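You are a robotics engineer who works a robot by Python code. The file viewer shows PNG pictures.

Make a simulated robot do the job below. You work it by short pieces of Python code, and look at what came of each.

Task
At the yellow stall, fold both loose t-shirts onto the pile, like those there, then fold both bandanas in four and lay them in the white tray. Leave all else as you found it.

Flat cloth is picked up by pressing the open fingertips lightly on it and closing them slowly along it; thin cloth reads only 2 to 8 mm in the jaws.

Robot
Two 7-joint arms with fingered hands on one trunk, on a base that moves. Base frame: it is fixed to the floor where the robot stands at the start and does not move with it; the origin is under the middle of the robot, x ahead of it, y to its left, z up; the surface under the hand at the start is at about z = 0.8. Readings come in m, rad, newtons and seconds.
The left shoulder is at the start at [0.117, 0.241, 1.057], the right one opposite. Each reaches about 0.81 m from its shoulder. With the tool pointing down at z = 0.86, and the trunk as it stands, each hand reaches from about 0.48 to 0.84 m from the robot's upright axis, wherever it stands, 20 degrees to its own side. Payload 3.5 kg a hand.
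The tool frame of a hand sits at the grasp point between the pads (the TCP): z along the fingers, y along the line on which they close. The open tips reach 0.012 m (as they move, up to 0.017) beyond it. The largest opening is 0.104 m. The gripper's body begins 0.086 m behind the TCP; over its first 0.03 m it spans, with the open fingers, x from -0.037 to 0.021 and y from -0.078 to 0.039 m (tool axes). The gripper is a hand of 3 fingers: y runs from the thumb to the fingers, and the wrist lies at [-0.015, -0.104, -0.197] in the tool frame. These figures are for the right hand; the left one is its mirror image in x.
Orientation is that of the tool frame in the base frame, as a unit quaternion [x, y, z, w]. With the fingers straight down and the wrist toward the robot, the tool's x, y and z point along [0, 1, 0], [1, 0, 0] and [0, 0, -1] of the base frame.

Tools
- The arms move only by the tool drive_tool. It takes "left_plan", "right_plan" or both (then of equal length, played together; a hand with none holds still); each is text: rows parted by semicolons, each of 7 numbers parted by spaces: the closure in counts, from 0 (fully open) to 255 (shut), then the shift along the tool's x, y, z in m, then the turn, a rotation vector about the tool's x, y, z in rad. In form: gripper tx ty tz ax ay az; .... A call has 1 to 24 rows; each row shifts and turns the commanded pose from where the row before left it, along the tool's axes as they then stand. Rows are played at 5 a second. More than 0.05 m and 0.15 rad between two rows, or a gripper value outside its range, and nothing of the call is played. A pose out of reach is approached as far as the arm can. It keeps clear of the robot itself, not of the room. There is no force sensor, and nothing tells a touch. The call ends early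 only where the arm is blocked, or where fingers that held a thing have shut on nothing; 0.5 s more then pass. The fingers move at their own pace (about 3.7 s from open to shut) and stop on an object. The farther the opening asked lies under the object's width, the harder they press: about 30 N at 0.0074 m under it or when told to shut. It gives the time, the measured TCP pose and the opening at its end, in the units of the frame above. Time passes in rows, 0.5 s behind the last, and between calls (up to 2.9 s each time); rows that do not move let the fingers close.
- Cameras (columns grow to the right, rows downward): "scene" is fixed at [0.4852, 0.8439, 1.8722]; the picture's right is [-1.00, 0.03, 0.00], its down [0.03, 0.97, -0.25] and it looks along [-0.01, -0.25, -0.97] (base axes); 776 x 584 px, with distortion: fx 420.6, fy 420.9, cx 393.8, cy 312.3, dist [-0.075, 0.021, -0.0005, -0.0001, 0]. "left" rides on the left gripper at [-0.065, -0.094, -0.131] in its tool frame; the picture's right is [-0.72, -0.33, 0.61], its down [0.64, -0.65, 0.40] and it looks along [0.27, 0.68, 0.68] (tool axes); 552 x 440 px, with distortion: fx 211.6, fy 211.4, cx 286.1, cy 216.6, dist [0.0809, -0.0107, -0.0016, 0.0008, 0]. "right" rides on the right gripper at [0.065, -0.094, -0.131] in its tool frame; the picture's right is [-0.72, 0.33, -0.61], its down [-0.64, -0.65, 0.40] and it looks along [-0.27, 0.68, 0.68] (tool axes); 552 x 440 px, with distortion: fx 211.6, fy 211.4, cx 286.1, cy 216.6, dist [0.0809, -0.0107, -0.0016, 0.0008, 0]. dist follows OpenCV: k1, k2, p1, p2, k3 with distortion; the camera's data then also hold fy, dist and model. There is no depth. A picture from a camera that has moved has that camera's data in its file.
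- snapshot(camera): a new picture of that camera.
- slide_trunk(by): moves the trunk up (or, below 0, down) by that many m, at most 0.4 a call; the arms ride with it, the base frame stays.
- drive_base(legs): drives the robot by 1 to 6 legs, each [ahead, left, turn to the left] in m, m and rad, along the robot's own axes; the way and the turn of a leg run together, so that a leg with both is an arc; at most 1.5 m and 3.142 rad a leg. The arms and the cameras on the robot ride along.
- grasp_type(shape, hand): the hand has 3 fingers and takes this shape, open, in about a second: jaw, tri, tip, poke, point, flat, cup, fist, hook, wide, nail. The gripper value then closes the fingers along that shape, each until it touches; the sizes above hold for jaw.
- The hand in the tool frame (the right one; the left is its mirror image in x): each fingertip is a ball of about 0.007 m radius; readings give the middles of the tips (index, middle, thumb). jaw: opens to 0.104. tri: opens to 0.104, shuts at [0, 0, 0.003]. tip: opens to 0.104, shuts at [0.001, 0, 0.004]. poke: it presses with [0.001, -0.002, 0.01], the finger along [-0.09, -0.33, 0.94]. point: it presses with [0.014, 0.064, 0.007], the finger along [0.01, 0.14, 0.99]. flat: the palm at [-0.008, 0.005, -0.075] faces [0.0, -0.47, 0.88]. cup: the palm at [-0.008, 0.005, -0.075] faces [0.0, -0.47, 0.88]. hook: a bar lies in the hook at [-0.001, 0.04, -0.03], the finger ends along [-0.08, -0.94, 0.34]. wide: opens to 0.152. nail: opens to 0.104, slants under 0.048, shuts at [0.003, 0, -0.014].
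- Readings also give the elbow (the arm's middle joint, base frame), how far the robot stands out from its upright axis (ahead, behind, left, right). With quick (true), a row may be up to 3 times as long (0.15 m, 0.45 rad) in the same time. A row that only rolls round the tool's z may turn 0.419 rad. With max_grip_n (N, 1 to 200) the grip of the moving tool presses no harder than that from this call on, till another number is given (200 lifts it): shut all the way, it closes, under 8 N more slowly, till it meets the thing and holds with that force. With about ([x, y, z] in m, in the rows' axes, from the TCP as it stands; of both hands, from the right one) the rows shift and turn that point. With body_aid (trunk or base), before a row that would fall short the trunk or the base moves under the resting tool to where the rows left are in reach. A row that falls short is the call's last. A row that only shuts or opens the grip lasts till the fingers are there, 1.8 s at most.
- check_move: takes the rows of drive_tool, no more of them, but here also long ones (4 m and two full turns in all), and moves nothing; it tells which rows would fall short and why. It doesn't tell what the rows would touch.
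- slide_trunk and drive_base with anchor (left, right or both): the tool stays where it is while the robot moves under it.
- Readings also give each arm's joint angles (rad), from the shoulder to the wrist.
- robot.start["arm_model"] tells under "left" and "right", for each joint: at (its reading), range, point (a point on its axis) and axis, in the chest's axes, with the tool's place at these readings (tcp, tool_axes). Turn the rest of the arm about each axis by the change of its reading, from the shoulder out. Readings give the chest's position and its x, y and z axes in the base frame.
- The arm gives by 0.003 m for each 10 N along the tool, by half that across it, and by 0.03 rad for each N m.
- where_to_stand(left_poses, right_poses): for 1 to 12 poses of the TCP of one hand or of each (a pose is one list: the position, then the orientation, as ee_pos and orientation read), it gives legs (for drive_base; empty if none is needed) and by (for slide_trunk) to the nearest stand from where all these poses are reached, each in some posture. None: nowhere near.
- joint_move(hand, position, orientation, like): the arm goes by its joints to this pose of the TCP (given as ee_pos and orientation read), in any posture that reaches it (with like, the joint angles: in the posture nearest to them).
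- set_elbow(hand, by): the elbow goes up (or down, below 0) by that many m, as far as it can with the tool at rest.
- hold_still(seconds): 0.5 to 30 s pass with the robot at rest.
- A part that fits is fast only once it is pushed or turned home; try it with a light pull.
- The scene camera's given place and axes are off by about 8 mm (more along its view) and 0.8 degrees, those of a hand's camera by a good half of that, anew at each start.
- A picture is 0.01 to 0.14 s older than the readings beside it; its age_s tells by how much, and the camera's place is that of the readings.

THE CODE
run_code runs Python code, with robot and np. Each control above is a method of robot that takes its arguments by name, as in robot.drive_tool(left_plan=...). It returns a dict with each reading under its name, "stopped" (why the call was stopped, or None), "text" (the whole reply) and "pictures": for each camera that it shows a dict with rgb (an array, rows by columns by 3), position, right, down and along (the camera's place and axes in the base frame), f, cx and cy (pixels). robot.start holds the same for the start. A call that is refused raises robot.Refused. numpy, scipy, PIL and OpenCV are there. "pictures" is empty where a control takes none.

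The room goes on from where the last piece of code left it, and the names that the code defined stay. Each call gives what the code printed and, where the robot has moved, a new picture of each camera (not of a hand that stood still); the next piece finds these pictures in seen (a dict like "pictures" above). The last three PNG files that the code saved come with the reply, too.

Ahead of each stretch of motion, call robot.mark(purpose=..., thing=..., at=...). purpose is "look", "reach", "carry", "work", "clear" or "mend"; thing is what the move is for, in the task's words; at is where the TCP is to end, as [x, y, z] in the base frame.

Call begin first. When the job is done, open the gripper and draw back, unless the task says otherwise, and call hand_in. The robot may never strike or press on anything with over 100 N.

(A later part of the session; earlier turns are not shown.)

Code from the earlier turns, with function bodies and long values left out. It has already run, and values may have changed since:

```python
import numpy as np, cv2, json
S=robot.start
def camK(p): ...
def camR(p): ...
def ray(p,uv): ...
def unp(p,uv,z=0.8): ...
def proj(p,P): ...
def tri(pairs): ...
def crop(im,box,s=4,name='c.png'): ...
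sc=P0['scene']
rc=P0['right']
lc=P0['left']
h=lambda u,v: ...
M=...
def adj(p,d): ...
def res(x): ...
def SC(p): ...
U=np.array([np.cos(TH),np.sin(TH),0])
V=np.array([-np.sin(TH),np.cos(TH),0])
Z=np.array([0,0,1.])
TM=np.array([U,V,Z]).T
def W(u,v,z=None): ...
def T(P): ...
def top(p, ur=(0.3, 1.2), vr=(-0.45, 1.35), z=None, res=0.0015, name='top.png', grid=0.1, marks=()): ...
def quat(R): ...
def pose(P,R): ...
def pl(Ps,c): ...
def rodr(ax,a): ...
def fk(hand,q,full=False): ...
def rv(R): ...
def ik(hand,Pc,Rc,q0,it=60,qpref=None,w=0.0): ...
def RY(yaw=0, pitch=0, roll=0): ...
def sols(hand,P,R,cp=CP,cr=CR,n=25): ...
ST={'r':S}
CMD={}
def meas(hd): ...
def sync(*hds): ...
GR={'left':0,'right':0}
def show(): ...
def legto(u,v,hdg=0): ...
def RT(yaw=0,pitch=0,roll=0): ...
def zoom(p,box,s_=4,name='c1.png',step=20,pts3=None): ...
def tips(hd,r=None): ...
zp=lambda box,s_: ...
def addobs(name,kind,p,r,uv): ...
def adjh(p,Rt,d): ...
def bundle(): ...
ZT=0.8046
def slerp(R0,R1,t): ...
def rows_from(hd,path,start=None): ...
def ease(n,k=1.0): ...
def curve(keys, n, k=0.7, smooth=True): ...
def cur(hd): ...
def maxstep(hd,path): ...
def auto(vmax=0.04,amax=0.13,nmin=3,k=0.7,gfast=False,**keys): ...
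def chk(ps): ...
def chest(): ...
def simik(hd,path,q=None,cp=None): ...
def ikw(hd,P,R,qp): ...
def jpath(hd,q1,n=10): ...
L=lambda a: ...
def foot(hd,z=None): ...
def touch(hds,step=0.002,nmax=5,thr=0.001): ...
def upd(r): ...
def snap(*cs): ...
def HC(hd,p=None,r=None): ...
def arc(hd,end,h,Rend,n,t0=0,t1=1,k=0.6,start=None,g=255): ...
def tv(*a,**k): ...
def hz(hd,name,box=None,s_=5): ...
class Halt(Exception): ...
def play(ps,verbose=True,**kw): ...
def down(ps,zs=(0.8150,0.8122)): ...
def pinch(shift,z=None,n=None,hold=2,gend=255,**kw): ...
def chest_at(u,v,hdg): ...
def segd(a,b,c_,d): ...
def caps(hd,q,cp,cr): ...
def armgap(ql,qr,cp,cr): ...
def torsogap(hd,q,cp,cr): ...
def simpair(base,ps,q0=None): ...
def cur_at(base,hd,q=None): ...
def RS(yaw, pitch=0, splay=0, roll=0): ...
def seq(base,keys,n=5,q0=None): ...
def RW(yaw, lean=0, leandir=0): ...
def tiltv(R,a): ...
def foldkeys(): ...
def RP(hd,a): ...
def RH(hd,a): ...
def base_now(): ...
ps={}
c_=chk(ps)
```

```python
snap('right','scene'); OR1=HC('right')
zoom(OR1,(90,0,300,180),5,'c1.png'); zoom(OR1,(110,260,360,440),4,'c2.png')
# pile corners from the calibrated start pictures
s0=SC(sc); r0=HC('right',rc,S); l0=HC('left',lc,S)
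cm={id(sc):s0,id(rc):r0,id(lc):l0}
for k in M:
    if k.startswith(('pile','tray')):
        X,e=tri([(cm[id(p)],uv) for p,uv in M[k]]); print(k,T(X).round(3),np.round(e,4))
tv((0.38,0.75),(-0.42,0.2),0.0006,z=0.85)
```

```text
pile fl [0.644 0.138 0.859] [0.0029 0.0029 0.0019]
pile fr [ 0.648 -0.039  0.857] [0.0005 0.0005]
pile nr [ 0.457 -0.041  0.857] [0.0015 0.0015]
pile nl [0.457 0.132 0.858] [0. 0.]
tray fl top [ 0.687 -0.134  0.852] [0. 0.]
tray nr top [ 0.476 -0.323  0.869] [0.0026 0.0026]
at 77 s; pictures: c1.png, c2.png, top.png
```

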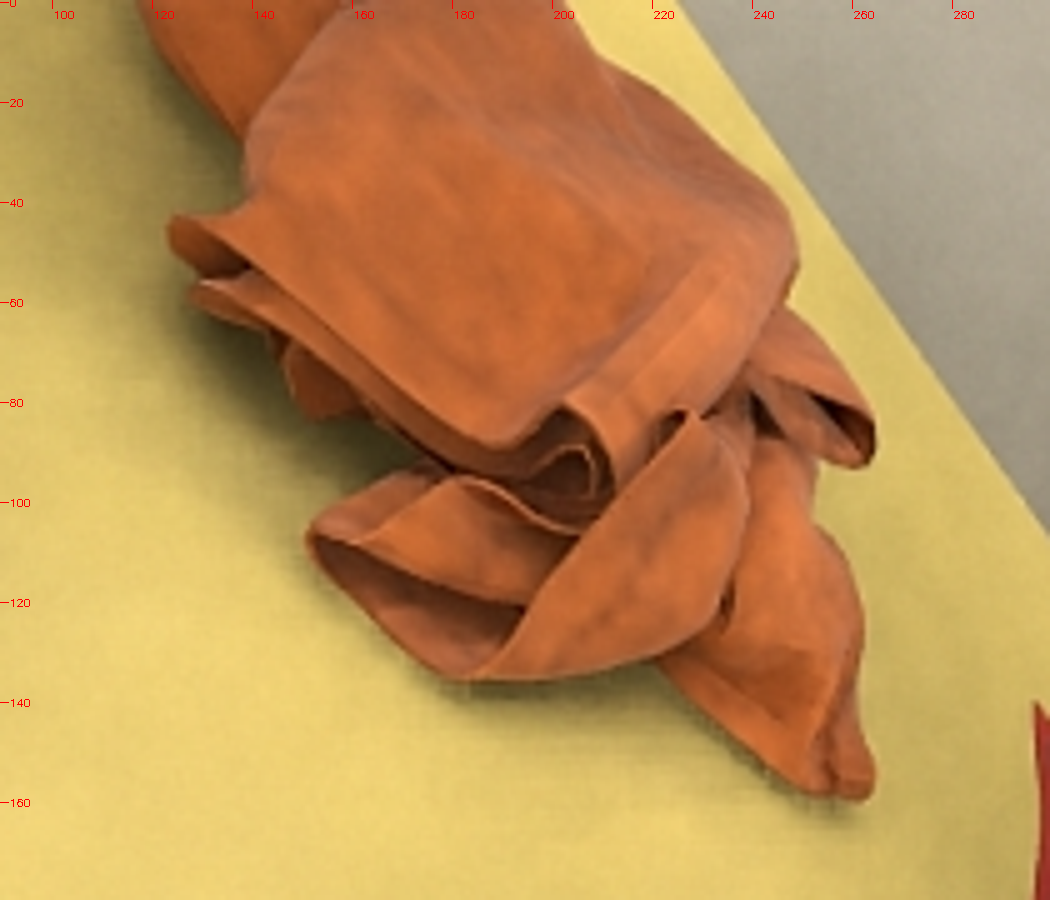

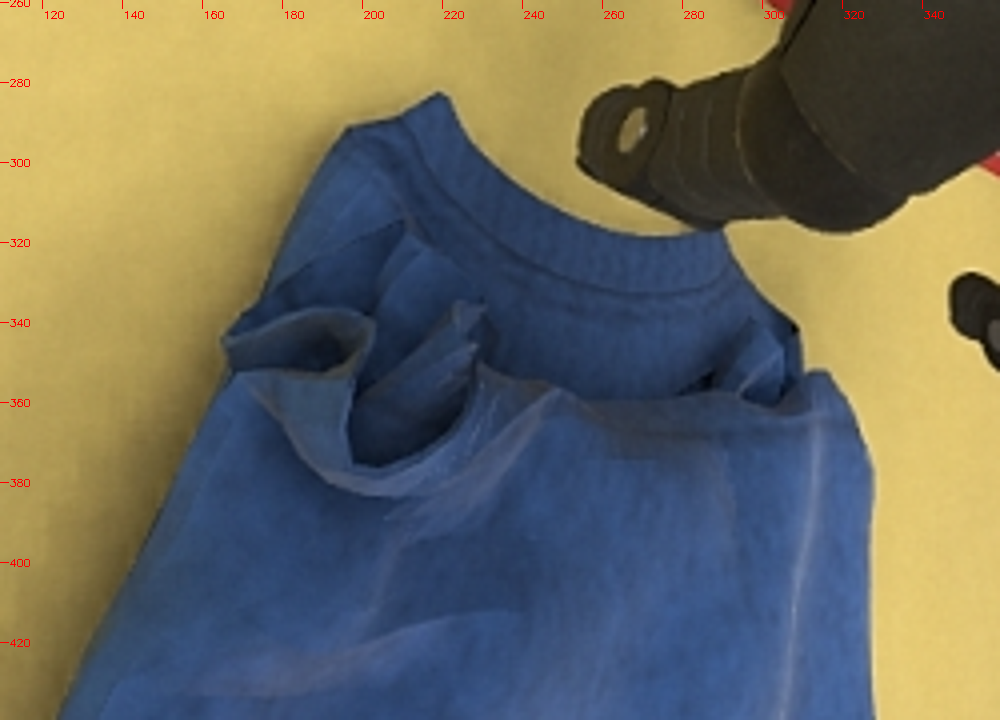

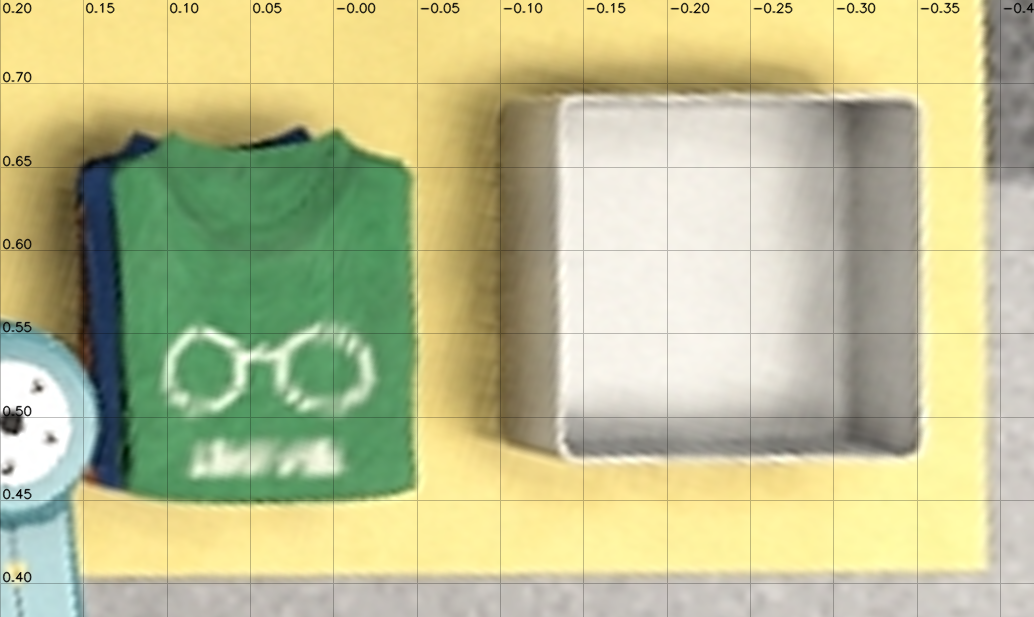

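```python
b0=base_now()
def rotz(a): return rodr(Z,np.radians(a))
def pickset(yl,ll,yr,lr):
    return lambda hd,a: tiltv(RW(yl,ll,0),a) if hd=='left' else tiltv(RW(yr,lr,0),a)
UP={'left':0.783,'right':0.659}
for yl,ll,yr,lr in[(-95,15,-60,20),(-95,12,-65,20),(-100,15,-55,15),(-95,10,-55,15)]:
    RP=pickset(yl,ll,yr,lr)
    keys={'left':[(W(0.80,0.62,ZT+0.09),RP('left',-10),0),(W(UP['left'],0.487,ZT+0.06),RP('left',-22),0),(W(UP['left'],0.487,ZT+0.018),RP('left',-22),0),(W(UP['left'],0.56,ZT+0.16),RP('left',-10),0),(W(UP['left'],0.60,ZT+0.3),RP('left',-5),0)],
          'right':[(W(0.63,0.52,ZT+0.09),RW(10,10,0),0),(W(UP['right'],0.487,ZT+0.06),RP('right',-22),0),(W(UP['right'],0.487,ZT+0.018),RP('right',-22),0),(W(UP['right'],0.56,ZT+0.16),RP('right',-10),0),(W(UP['right'],0.60,ZT+0.3),RP('right',-5),0)]}
    o,q=simpair(b0,seq(b0,{h_:k[:3] for h_,k in keys.items()}));print(yl,ll,yr,lr,'pick',o,q['right'].round(1))
    o,q2=simpair(b0,seq(b0,{h_:k[3:] for h_,k in keys.items()},q0=q),q);print('    lift',o)
    def pairpose(hd,c_,rot,a):
        off=(UP[hd]-0.721)*U; return (c_+rotz(rot)@off,rotz(rot)@RP(hd,a),0)
    keys={hd:[pairpose(hd,W(0.72,0.53,ZT+0.14),5,-10),pairpose(hd,W(0.73,0.52,ZT+0.27),30,0),pairpose(hd,W(0.78,0.48,ZT+0.305),70,0)] for hd in UP}
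    o,q2=simpair(b0,seq(b0,keys,q0=q),q);print('    lift+turn',o)
    for b1 in[(-0.03,0.0,5),(-0.03,-0.1,10),(0.0,-0.1,10)]:
        keys={hd:[pairpose(hd,W(0.68,0.047,1.10),90,0),pairpose(hd,W(0.57,0.047,0.99),90,15),pairpose(hd,W(0.458,0.047,0.885),90,30),pairpose(hd,W(0.41,0.047,0.9),90,20)] for hd in UP}
        o,q3=simpair(b1,seq(b1,keys,q0=q2),q2);print('       lay',b1,o)
```

```text
-95 15 -60 20 pick {'eL': 0.0001, 'eR': 0.0044, 'gap': 0.034, 'low': 0.132, 'mar': 0.02, 'tg': 0.082, 'dq': 0.4} [ 1.6  0.2 -1.5  2.   0.7 -1.9  2.8]
    lift {'eL': 0.0, 'eR': 0.0014, 'gap': 0.024, 'low': 0.156, 'mar': 0.02, 'tg': 0.072, 'dq': 0.14}
    lift+turn {'eL': 0.0, 'eR': 0.0014, 'gap': 0.028, 'low': 0.148, 'mar': 0.02, 'tg': 0.079, 'dq': 0.27}
       lay (-0.03, 0.0, 5) {'eL': 0.0058, 'eR': 0.097, 'gap': 0.032, 'low': 0.106, 'mar': 0.02, 'tg': 0.03, 'dq': 0.57}
       lay (-0.03, -0.1, 10) {'eL': 0.0374, 'eR': 0.0177, 'gap': 0.034, 'low': 0.108, 'mar': 0.02, 'tg': 0.059, 'dq': 0.57}
       lay (0.0, -0.1, 10) {'eL': 0.0803, 'eR': 0.0486, 'gap': 0.034, 'low': 0.104, 'mar': 0.02, 'tg': 0.048, 'dq': 0.39}
-95 12 -65 20 pick {'eL': 0.0001, 'eR': 0.004, 'gap': 0.031, 'low': 0.14, 'mar': 0.02, 'tg': 0.082, 'dq': 0.4} [ 1.6  0.2 -1.5  2.   0.8 -1.9  2.9]
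    lift {'eL': 0.0, 'eR': 0.0041, 'gap': 0.022, 'low': 0.162, 'mar': 0.02, 'tg': 0.075, 'dq': 0.14}
    lift+turn {'eL': 0.0, 'eR': 0.001, 'gap': 0.024, 'low': 0.155, 'mar': 0.02, 'tg': 0.083, 'dq': 0.26}
       lay (-0.03, 0.0, 5) {'eL': 0.9308, 'eR': 0.0998, 'gap': 0.01, 'low': 0.108, 'mar': 0.02, 'tg': -0.005, 'dq': 1.47}
       lay (-0.03, -0.1, 10) {'eL': 0.0448, 'eR': 0.0147, 'gap': 0.031, 'low': 0.112, 'mar': 0.02, 'tg': 0.052, 'dq': 0.6}
       lay (0.0, -0.1, 10) {'eL': 0.0909, 'eR': 0.0432, 'gap': 0.031, 'low': 0.107, 'mar': 0.02, 'tg': 0.04, 'dq': 0.39}
-100 15 -55 15 pick {'eL': 0.0001, 'eR': 0.0028, 'gap': 0.04, 'low': 0.118, 'mar': 0.02, 'tg': 0.082, 'dq': 0.4} [ 1.5  0.2 -1.5  2.   0.7 -1.9  2.6]
    lift {'eL': 0.0, 'eR': 0.0018, 'gap': 0.021, 'low': 0.142, 'mar': 0.02, 'tg': 0.079, 'dq': 0.14}
    lift+turn {'eL': 0.0, 'eR': 0.0017, 'gap': 0.033, 'low': 0.134, 'mar': 0.02, 'tg': 0.088, 'dq': 0.26}
       lay (-0.03, 0.0, 5) {'eL': 0.0068, 'eR': 0.0838, 'gap': 0.038, 'low': 0.107, 'mar': 0.02, 'tg': 0.032, 'dq': 0.55}
       lay (-0.03, -0.1, 10) {'eL': 0.0407, 'eR': 0.0062, 'gap': 0.04, 'low': 0.107, 'mar': 0.02, 'tg': 0.053, 'dq': 0.5}
       lay (0.0, -0.1, 10) {'eL': 0.086, 'eR': 0.0357, 'gap': 0.04, 'low': 0.103, 'mar': 0.02, 'tg': 0.042, 'dq': 0.4}
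-95 10 -55 15 pick {'eL': 0.0001, 'eR': 0.0028, 'gap': 0.042, 'low': 0.118, 'mar': 0.02, 'tg': 0.082, 'dq': 0.4} [ 1.5  0.2 -1.5  2.   0.7 -1.9  2.6]
    lift {'eL': 0.0, 'eR': 0.0018, 'gap': 0.024, 'low': 0.142, 'mar': 0.02, 'tg': 0.079, 'dq': 0.14}
    lift+turn {'eL': 0.0, 'eR': 0.0017, 'gap': 0.035, 'low': 0.134, 'mar': 0.02, 'tg': 0.088, 'dq': 0.26}
       lay (-0.03, 0.0, 5) {'eL': 0.9197, 'eR': 0.0838, 'gap': -0.014, 'low': 0.107, 'mar': 0.02, 'tg': -0.007, 'dq': 1.45}
       lay (-0.03, -0.1, 10) {'eL': 0.0495, 'eR': 0.0062, 'gap': 0.042, 'low': 0.113, 'mar': 0.02, 'tg': 0.053, 'dq': 0.61}
       lay (0.0, -0.1, 10) {'eL': 0.0979, 'eR': 0.0357, 'gap': 0.042, 'low': 0.108, 'mar': 0.02, 'tg': 0.042, 'dq': 0.39}
at 77 s; pictures: none, as the robot has not moved
```

```python
def simv(base,ps,q0=None,step=1):
    cp,cr=chest_at(*base); q={hd:np.array(ST['r'][hd+'_joint angles']) for hd in('left','right')} if q0 is None else dict(q0)
    for i in range(len(next(iter(ps.values())))):
        s_=''
        for hd in ps:
            P,R,g=ps[hd][i]; q[hd],e=ik(hd,cr.T@(P-cp),cr.T@R,q[hd],it=15); s_+=' %s %s e%.3f'%(hd[0],q[hd].round(1),e)
        if i%step==0: print(i,s_)
RP=pickset(-98,12,-58,17)
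keys={'left':[(W(0.80,0.62,ZT+0.09),RP('left',-5),0),(W(UP['left'],0.487,ZT+0.06),RP('left',-18),0),(W(UP['left'],0.487,ZT+0.018),RP('left',-18),0)],
      'right':[(W(0.65,0.56,ZT+0.08),RW(10,12,0),0),(W(UP['right'],0.487,ZT+0.06),RP('right',-18),0),(W(UP['right'],0.487,ZT+0.018),RP('right',-18),0)]}
ps=seq(b0,keys); simv(b0,ps); o,q=simpair(b0,ps); print(o)
RE={'left':lambda a:RS(0,a,-14),'right':lambda a:RS(0,a,28)}
def pp(hd,c_,rot,R): return (c_+rotz(rot)@((UP[hd]-0.721)*U),R,255)
keys={hd:[pp(hd,W(0.72,0.53,ZT+0.14),5,rotz(5)@RP(hd,-8)),pp(hd,W(0.75,0.52,ZT+0.26),35,rotz(-55)@RE[hd](0)),pp(hd,W(0.82,0.45,ZT+0.30),80,rotz(-10)@RE[hd](8))] for hd in UP}
o,q2=simpair(b0,seq(b0,keys,q0=q),q);print('lift+turn',o)
for b1 in[(-0.05,0.047,0),(-0.07,0.047,0),(-0.09,0.047,0)]:
    keys={hd:[pp(hd,W(0.675,0.047,1.085),90,RE[hd](15)),pp(hd,W(0.57,0.047,0.99),90,RE[hd](22)),pp(hd,W(0.458,0.047,0.885),90,RE[hd](28)),pp(hd,W(0.41,0.047,0.89),90,RE[hd](15))] for hd in UP}
    o,q3=simpair(b1,seq(b1,keys,q0=q2),q2);print('       lay',b1,o)
```

```text
0  l [ 1.7  1.  -1.3  1.8  1.6 -1.  -0.7] e0.000 r [ 1.8 -0.  -1.5  1.7  1.  -1.   0.5] e0.000
1  l [ 1.7  0.9 -1.3  1.7  1.6 -1.1 -0.7] e0.000 r [ 1.8  0.  -1.5  1.8  0.9 -1.1  0.8] e0.000
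2  l [ 1.7  0.9 -1.3  1.6  1.7 -1.2 -0.8] e0.000 r [ 1.8  0.1 -1.5  1.9  0.8 -1.3  1.1] e0.000
3  l [ 1.8  0.8 -1.3  1.5  1.7 -1.2 -0.8] e0.000 r [ 1.8  0.1 -1.5  2.   0.7 -1.5  1.3] e0.000
4  l [ 1.8  0.7 -1.3  1.4  1.8 -1.3 -0.9] e0.000 r [ 1.8  0.1 -1.5  2.   0.7 -1.7  1.5] e0.000
5  l [ 1.8  0.6 -1.4  1.4  1.7 -1.3 -0.8] e0.000 r [ 1.7  0.1 -1.5  2.   0.6 -1.8  1.7] e0.000
6  l [ 1.8  0.5 -1.4  1.4  1.7 -1.3 -0.8] e0.000 r [ 1.7  0.1 -1.5  2.   0.6 -1.9  1.9] e0.000
7  l [ 1.8  0.4 -1.4  1.3  1.6 -1.3 -0.7] e0.000 r [ 1.6  0.1 -1.4  2.   0.6 -2.   2.1] e0.001
8  l [ 1.8  0.3 -1.4  1.2  1.6 -1.3 -0.7] e0.000 r [ 1.7  0.1 -1.5  2.   0.8 -2.   2.4] e0.006
9  l [ 1.8  0.2 -1.5  1.1  1.6 -1.3 -0.7] e0.000 r [ 1.7  0.2 -1.5  2.   0.9 -2.   2.7] e0.003
10  l [ 1.8  0.2 -1.5  1.1  1.6 -1.3 -0.7] e0.000 r [ 1.7  0.2 -1.5  2.   0.9 -2.   2.7] e0.000
11  l [ 1.8  0.2 -1.5  1.1  1.6 -1.3 -0.7] e0.000 r [ 1.7  0.2 -1.5  2.   0.8 -2.   2.7] e0.000
12  l [ 1.8  0.2 -1.5  1.1  1.6 -1.3 -0.7] e0.000 r [ 1.7  0.2 -1.5  2.   0.8 -2.   2.7] e0.000
13  l [ 1.8  0.2 -1.5  1.1  1.6 -1.3 -0.7] e0.000 r [ 1.7  0.2 -1.5  2.   0.8 -1.9  2.7] e0.000
14  l [ 1.8  0.2 -1.5  1.1  1.6 -1.3 -0.7] e0.000 r [ 1.7  0.2 -1.6  2.   0.8 -1.9  2.7] e0.000
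{'eL': 0.0001, 'eR': 0.0056, 'gap': 0.041, 'low': 0.141, 'mar': 0.02, 'tg': 0.093, 'dq': 0.39}
lift+turn {'eL': 0.0, 'eR': 0.0009, 'gap': 0.022, 'low': 0.161, 'mar': 0.02, 'tg': 0.087, 'dq': 0.28}
       lay (-0.05, 0.047, 0) {'eL': 0.0003, 'eR': 0.002, 'gap': 0.03, 'low': 0.123, 'mar': 0.02, 'tg': 0.06, 'dq': 0.22}
       lay (-0.07, 0.047, 0) {'eL': 0.0001, 'eR': 0.0001, 'gap': 0.031, 'low': 0.123, 'mar': 0.08, 'tg': 0.079, 'dq': 0.25}
       lay (-0.09, 0.047, 0) {'eL': 0.0001, 'eR': 0.0001, 'gap': 0.031, 'low': 0.123, 'mar': 0.15, 'tg': 0.099, 'dq': 0.31}
at 77 s; pictures: none, as the robot has not moved
```

```python
RP=pickset(-98,13,-56,22); G2=150
robot.mark(purpose='reach',thing='blue t-shirt, folded edge',at=L(W(UP['left'],0.487,ZT+0.018)))
ps=auto(left=[(W(0.80,0.60,ZT+0.09),RP('left',-5),G2),(W(UP['left'],0.487,ZT+0.05),RP('left',-18),G2)],
        right=[(W(0.65,0.56,ZT+0.08),RW(5,16,0),G2),(W(UP['right'],0.487,ZT+0.05),RP('right',-14),G2)],gfast=True,amax=0.14)
o,q=simpair(base_now(),ps); c_=chk(ps);print(o,c_,len(ps['left']))
if 'short' not in c_ and o['gap']>0.015:
    r=play(ps)
    snap('left','right')
    zoom(HC('right'),(130,110,420,380),4,'c1.png',pts3=np.r_[tips('right'),foot('right',ZT+0.007)])
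    zoom(HC('left'),(170,110,460,380),4,'c2.png',pts3=np.r_[tips('left'),foot('left',ZT+0.007)])
    print(T(tips('left')).round(3),T(tips('right')).round(3))
```

```text
{'eL': 0.0003, 'eR': 0.0068, 'gap': 0.032, 'low': 0.14, 'mar': 0.02, 'tg': 0.08, 'dq': 0.17} every row is in reach 24
t 81.8 stopped None base uv [0.162 0.56 ] hdg -9.8 chest [0.258 0.546 1.063]
left uvz [0.7835 0.4867 0.8554] err [ 0.5 -0.3  0.8] rot 0.2 w 0.0424 elbow [0.62 0.76 1.06] q [ 1.83  0.2  -1.48  1.15  1.58 -1.31 -0.69] tips [[-0.0062, 0.0295, 0.0032], [0.0112, 0.0287, 0.0038], [-0.0002, -0.0291, 0.0028]]
right uvz [0.6595 0.4872 0.855 ] err [0.5 0.2 0.4] rot 0.3 w 0.0428 elbow [0.53 0.25 1.03] q [ 1.76  0.12 -1.61  2.    0.81 -2.    2.74] tips [[0.0057, 0.0273, 0.0044], [-0.0105, 0.0276, 0.0048], [0.0001, -0.0301, 0.0031]]
[[0.774 0.461 0.841]
 [0.791 0.459 0.844]
 [0.788 0.515 0.863]] [[0.68  0.468 0.854]
 [0.668 0.46  0.846]
 [0.645 0.514 0.852]]
at 82 s; pictures: scene, right, left, c1.png, c2.png
```

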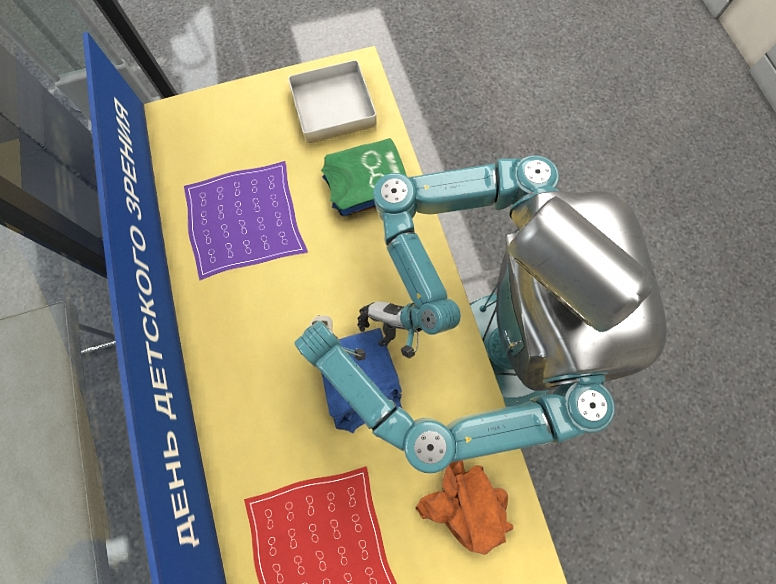

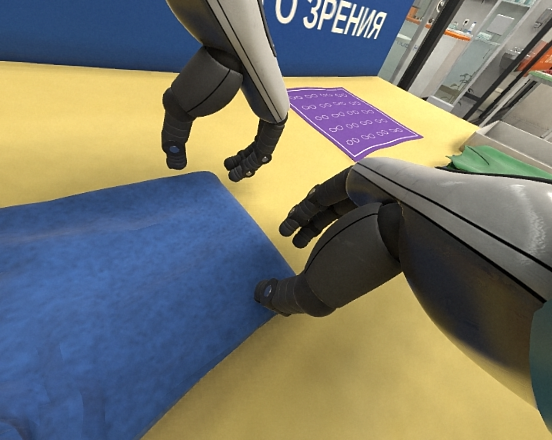

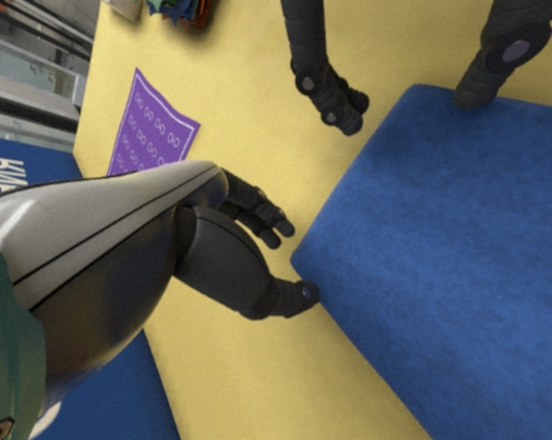

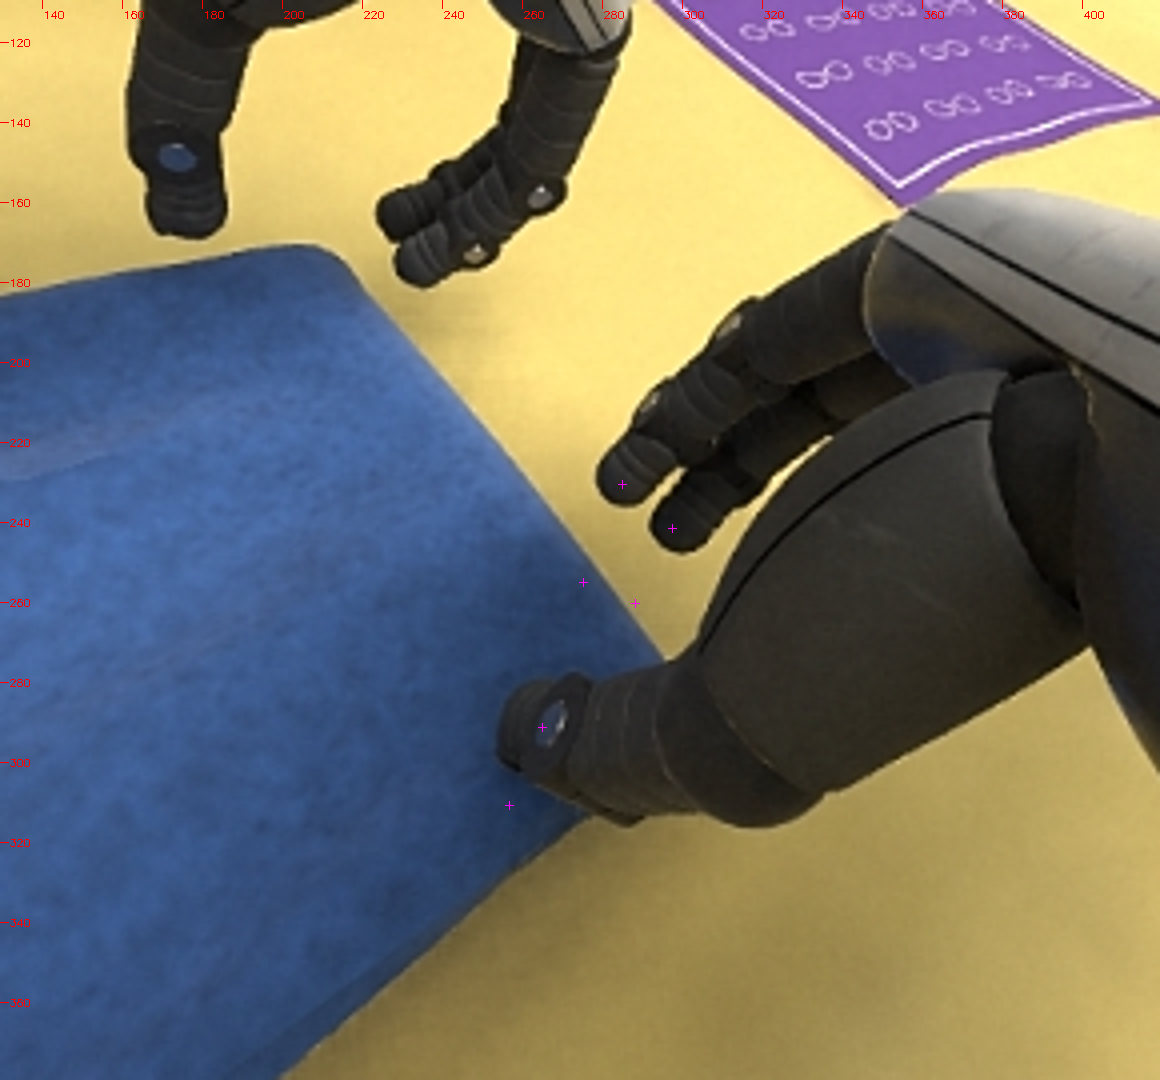

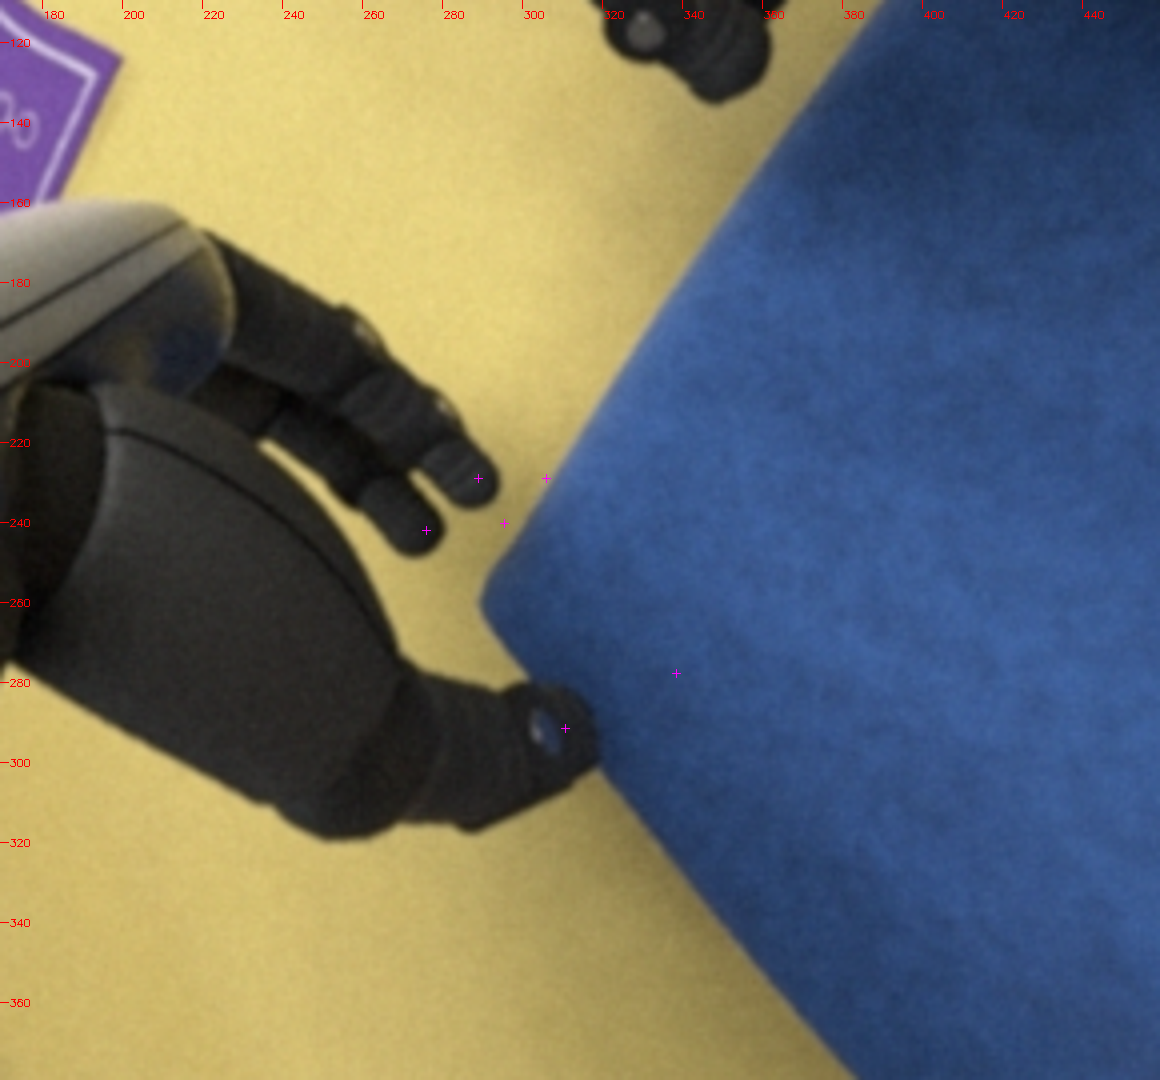

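```python
ps=auto(left=[(W(0.782,0.484,0.8235),RP('left',-18),G2)],right=[(W(0.663,0.481,0.8180),RP('right',-14),G2)],vmax=0.01,k=0.9)
r=play(ps)
robot.mark(purpose='carry',thing='blue t-shirt',at=L(W(0.458,0.108,0.885)))
ps={}
for hd,dv,z1 in(('left',0.002,0.8165),('right',0.002,0.8150)):
    P,R=CMD[hd]; n=9
    p=[(P+V*dv*i/n+Z*(z1-P[2])*i/n,R,G2+(255-G2)*i/n) for i in range(1,n+1)]; ps[hd]=p+[p[-1]]*2
r=play(ps,max_grip_n=14)
hz('left','c1.png',(170,110,460,380),4); hz('right','c2.png',(130,110,420,380),4)
```

```text
t 83.4 stopped None base uv [0.162 0.56 ] hdg -9.8 chest [0.257 0.546 1.063]
left uvz [0.7825 0.4843 0.8246] err [0.5 0.3 1.1] rot 0.1 w 0.0424 elbow [0.62 0.76 1.04] q [ 1.78  0.2  -1.5   1.14  1.54 -1.26 -0.69] tips [[-0.0062, 0.0295, 0.0032], [0.0112, 0.0287, 0.0038], [-0.0002, -0.0291, 0.0028]]
right uvz [0.6634 0.4811 0.8191] err [0.4 0.1 1.1] rot 0.1 w 0.0429 elbow [0.53 0.24 1.01] q [ 1.7   0.14 -1.68  1.98  0.73 -1.94  2.75] tips [[0.0057, 0.0273, 0.0044], [-0.0105, 0.0276, 0.0048], [0.0013, -0.0302, 0.0034]]
t 86.9 stopped None base uv [0.162 0.56 ] hdg -9.8 chest [0.257 0.546 1.062]
left uvz [0.782  0.4852 0.8186] err [-0.  -0.8  2.1] rot 0.1 w 0.0139 elbow [0.62 0.76 1.03] q [ 1.77  0.2  -1.5   1.15  1.53 -1.25 -0.69] tips [[-0.0056, 0.0097, 0.0025], [0.0101, 0.0134, 0.0019], [-0.0013, -0.0084, 0.0012]]
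right uvz [0.6634 0.483  0.8169] err [0.4 0.  1.9] rot 0.2 w 0.012 elbow [0.53 0.24 1.01] q [ 1.71  0.13 -1.69  1.98  0.74 -1.93  2.76] tips [[0.0053, 0.0107, 0.0032], [-0.0108, 0.0133, 0.0035], [0.0018, -0.0083, 0.0005]]
at 87 s; pictures: scene, right, left, c1.png, c2.png
```

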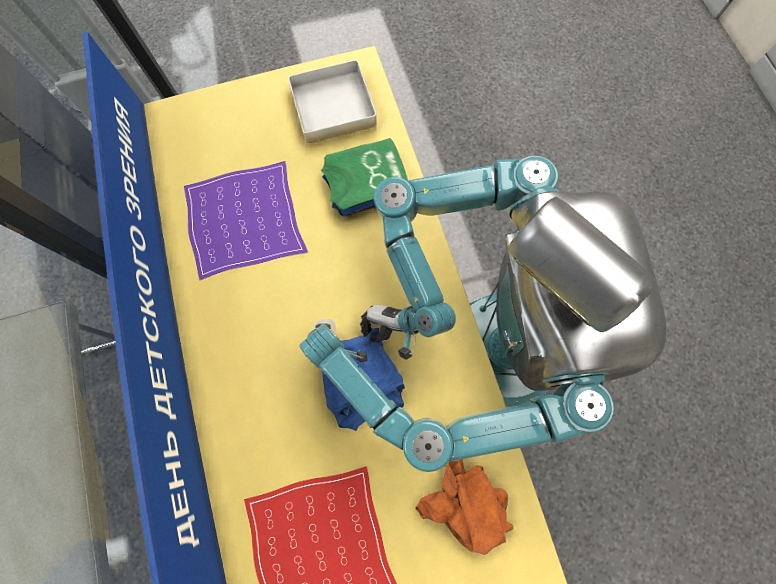

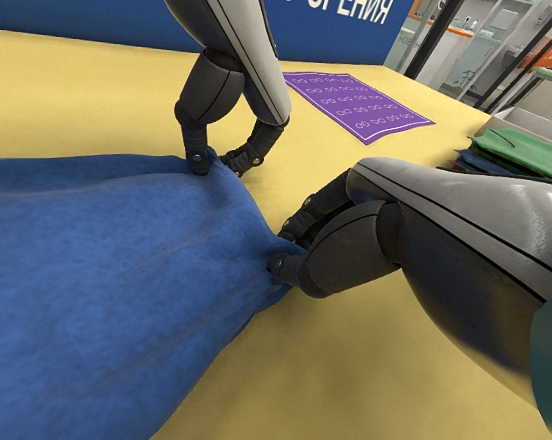

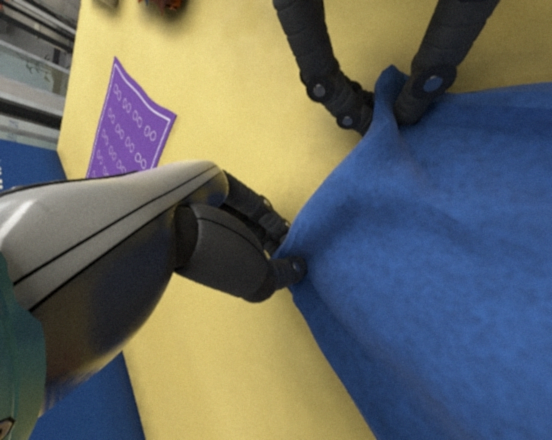

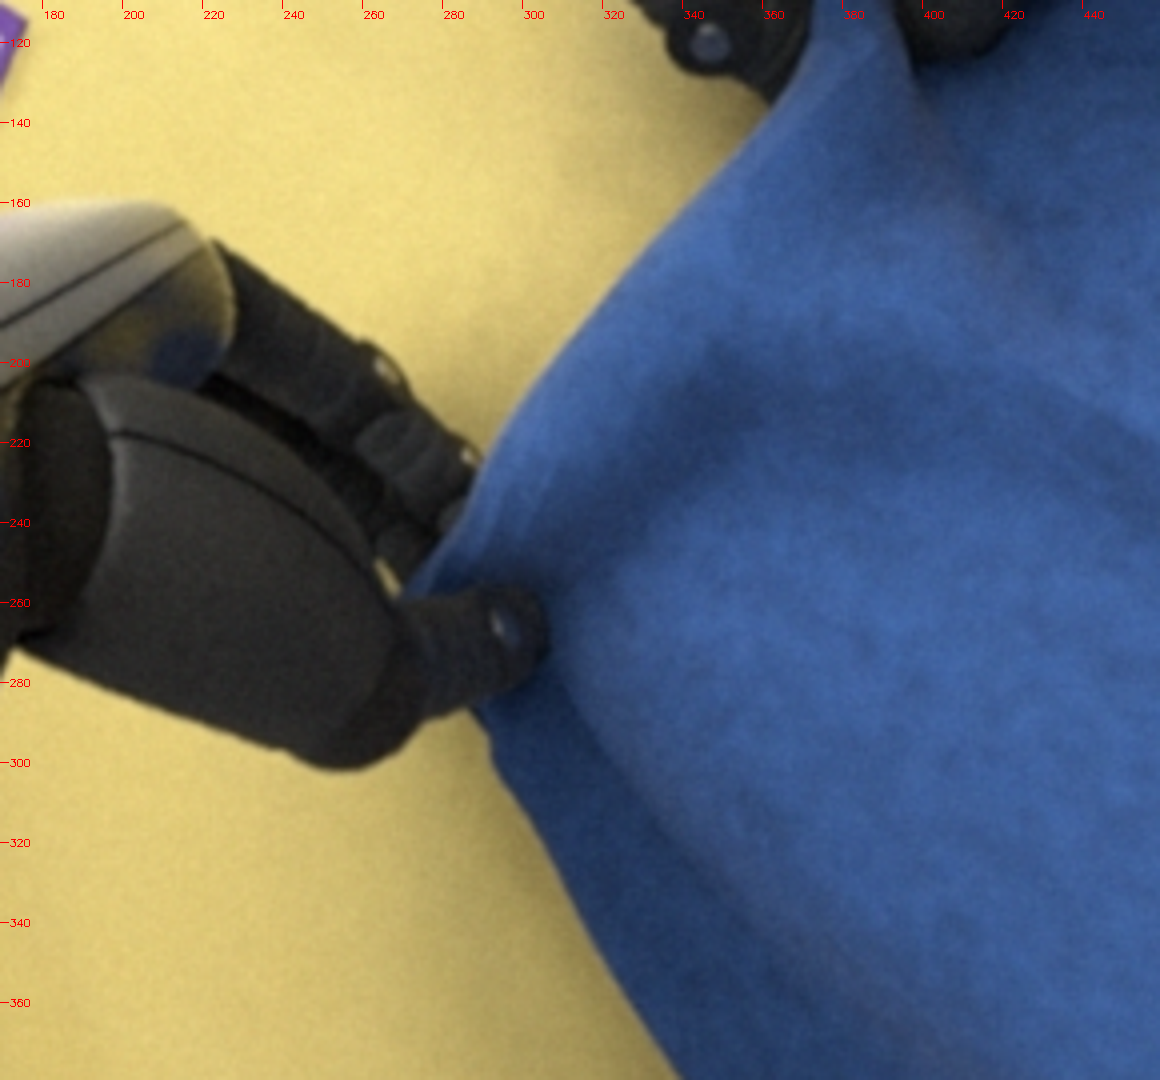

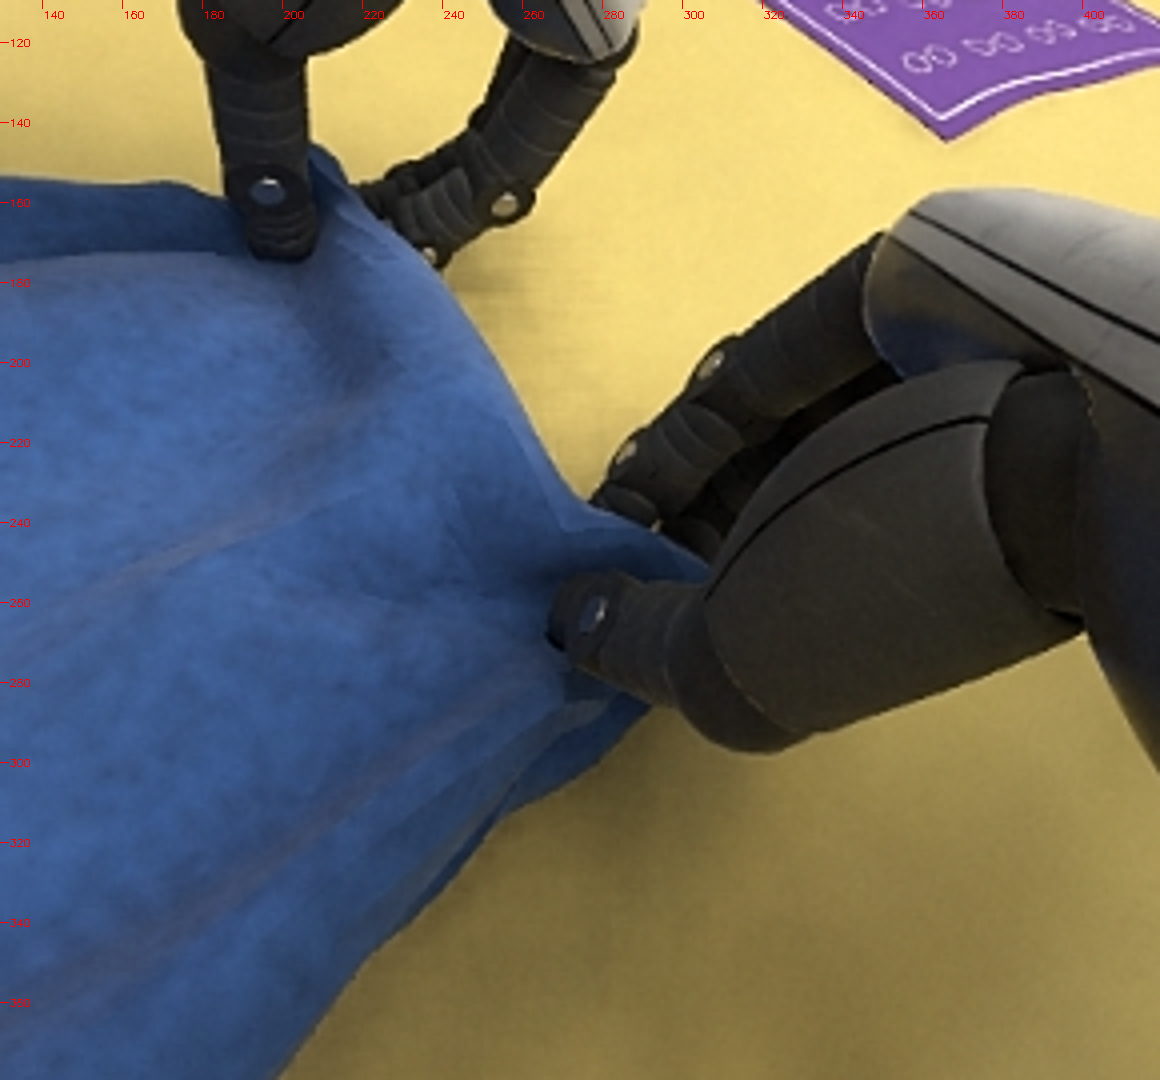

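```python
UP={'left':0.7825,'right':0.6595}
RP2=pickset(-98,13,-52,22)
keys={hd:[pp(hd,W(0.722,0.50,ZT+0.06),0,RP2(hd,-10)),pp(hd,W(0.725,0.535,ZT+0.15),4,rotz(6)@RP2(hd,-2)),pp(hd,W(0.745,0.535,ZT+0.24),22,rotz(-64)@RE[hd](3)@rodr([0,1,0],0.0)),pp(hd,W(0.785,0.50,ZT+0.29),52,rotz(-38)@RE[hd](8)),pp(hd,W(0.83,0.445,ZT+0.305),80,rotz(-10)@RE[hd](12))] for hd in UP}
def pairpath(keys,ns):
    out={}
    for hd,ks in keys.items():
        ks=[cur(hd)]+ks; t=np.r_[0,np.cumsum(ns)]
        from scipy.interpolate import PchipInterpolator
        f=PchipInterpolator(t,T([k[0] for k in ks])); p=[]
        for i in range(1,t[-1]+1):
            j=min(np.searchsorted(t,i,side='left')-1,len(ns)-1); a=(i-t[j])/ns[j]
            p.append((TM@f(i),slerp(ks[j][1],ks[j+1][1],a),ks[j][2]*(1-a)+ks[j+1][2]*a))
        out[hd]=p
    return out
ps=pairpath(keys,[4,4,5,5,6])
o,q=simpair(base_now(),ps); c_=chk(ps);print(o,c_,[maxstep(hd,ps[hd]) for hd in ps])
print([round(np.linalg.norm(a[0]-b[0]),3) for a,b in zip(ps['left'],ps['right'])])
if 'short' not in c_ and o['gap']>0.015 and max(maxstep(hd,ps[hd])[1] for hd in ps)<0.15:
    r=play(ps)
```

```text
{'eL': 0.0003, 'eR': 0.0007, 'gap': 0.028, 'low': 0.138, 'mar': 0.02, 'tg': 0.071, 'dq': 0.15} every row is in reach [(np.float64(0.02735319577199716), np.float64(0.09239170144261694)), (np.float64(0.026242340220249964), np.float64(0.09239170144261694))]
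[np.float64(0.12), np.float64(0.122), np.float64(0.122), np.float64(0.123), np.float64(0.123), np.float64(0.123), np.float64(0.123), np.float64(0.123), np.float64(0.123), np.float64(0.123), np.float64(0.123), np.float64(0.123), np.float64(0.123), np.float64(0.122), np.float64(0.121), np.float64(0.12), np.float64(0.121), np.float64(0.123), np.float64(0.124), np.float64(0.125), np.float64(0.125), np.float64(0.125), np.float64(0.124), np.float64(0.123)]
t 92.5 stopped None base uv [0.162 0.56 ] hdg -9.8 chest [0.258 0.546 1.062]
left uvz [0.8403 0.5049 1.1105] err [-0.4 -0.7  0.9] rot 0.4 w 0.0103 elbow [0.59 0.8  1.18] q [ 2.28  0.32 -1.48  1.27  1.3  -1.3   0.74] tips [[-0.005, 0.0096, 0.0041], [0.0105, 0.0127, 0.0026], [-0.0002, -0.0071, 0.0016]]
right uvz [0.8197 0.3849 1.1103] err [0.3 0.4 0.7] rot 0.3 w 0.0116 elbow [0.48 0.18 1.18] q [ 2.25  0.35 -1.44  1.23  1.42 -1.22  0.43] tips [[0.006, 0.0111, 0.0022], [-0.0113, 0.0123, 0.0029], [0.0018, -0.0083, 0.0005]]
at 93 s; pictures: scene, right, left
```

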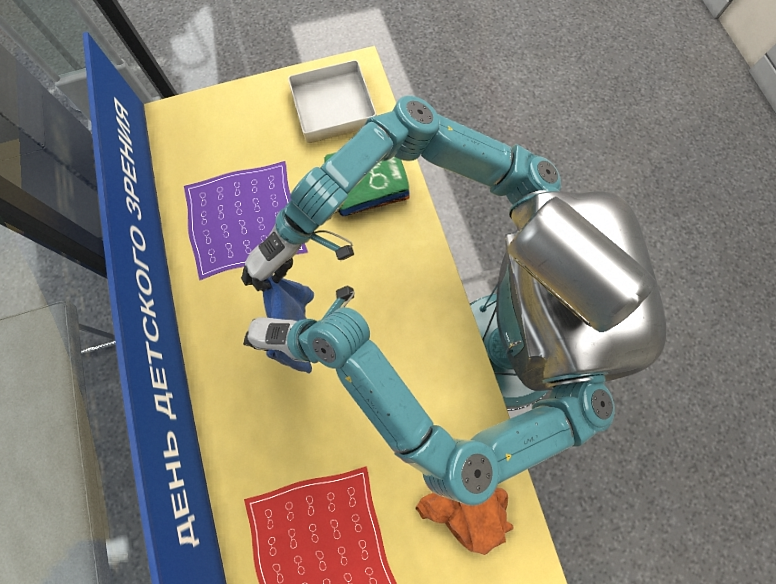

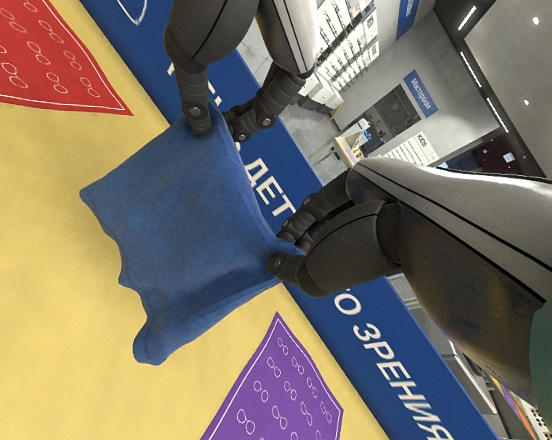

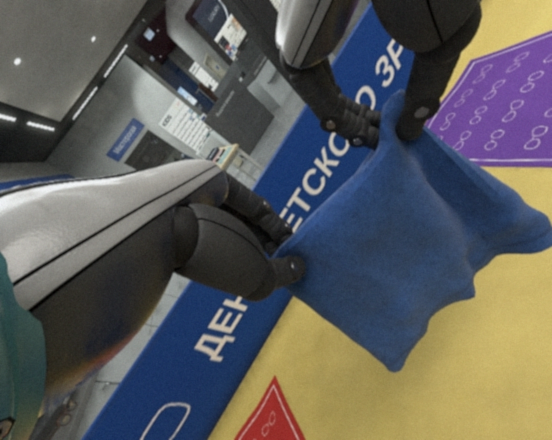

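```python
r=upd(robot.drive_base(legs=[legto(-0.06,0.047,0)])); sync(); show()
snap('left','right','scene')
zoom(HC('right'),(40,60,340,400),3,'c1.png'); zoom(HC('left'),(252,60,552,400),3,'c2.png')
```

```text
t 97.5 stopped None base uv [-0.063  0.046] hdg -0.3 chest [0.036 0.045 1.062]
left uvz [0.6174 0.1053 1.1105] err [0. 0. 0.] rot 0.0 w 0.0103 elbow [0.32 0.35 1.18] q [ 2.28  0.32 -1.48  1.27  1.3  -1.3   0.74] tips [[-0.005, 0.0096, 0.0041], [0.0105, 0.0127, 0.0026], [0.0009, -0.0068, 0.0008]]
right uvz [ 0.6174 -0.0168  1.11  ] err [0. 0. 0.] rot 0.0 w 0.0116 elbow [ 0.32 -0.27  1.18] q [ 2.25  0.35 -1.44  1.23  1.42 -1.22  0.44] tips [[0.006, 0.0111, 0.0022], [-0.0113, 0.0123, 0.0029], [0.0018, -0.0083, 0.0005]]
at 98 s; pictures: scene, right, left, c1.png, c2.png
```

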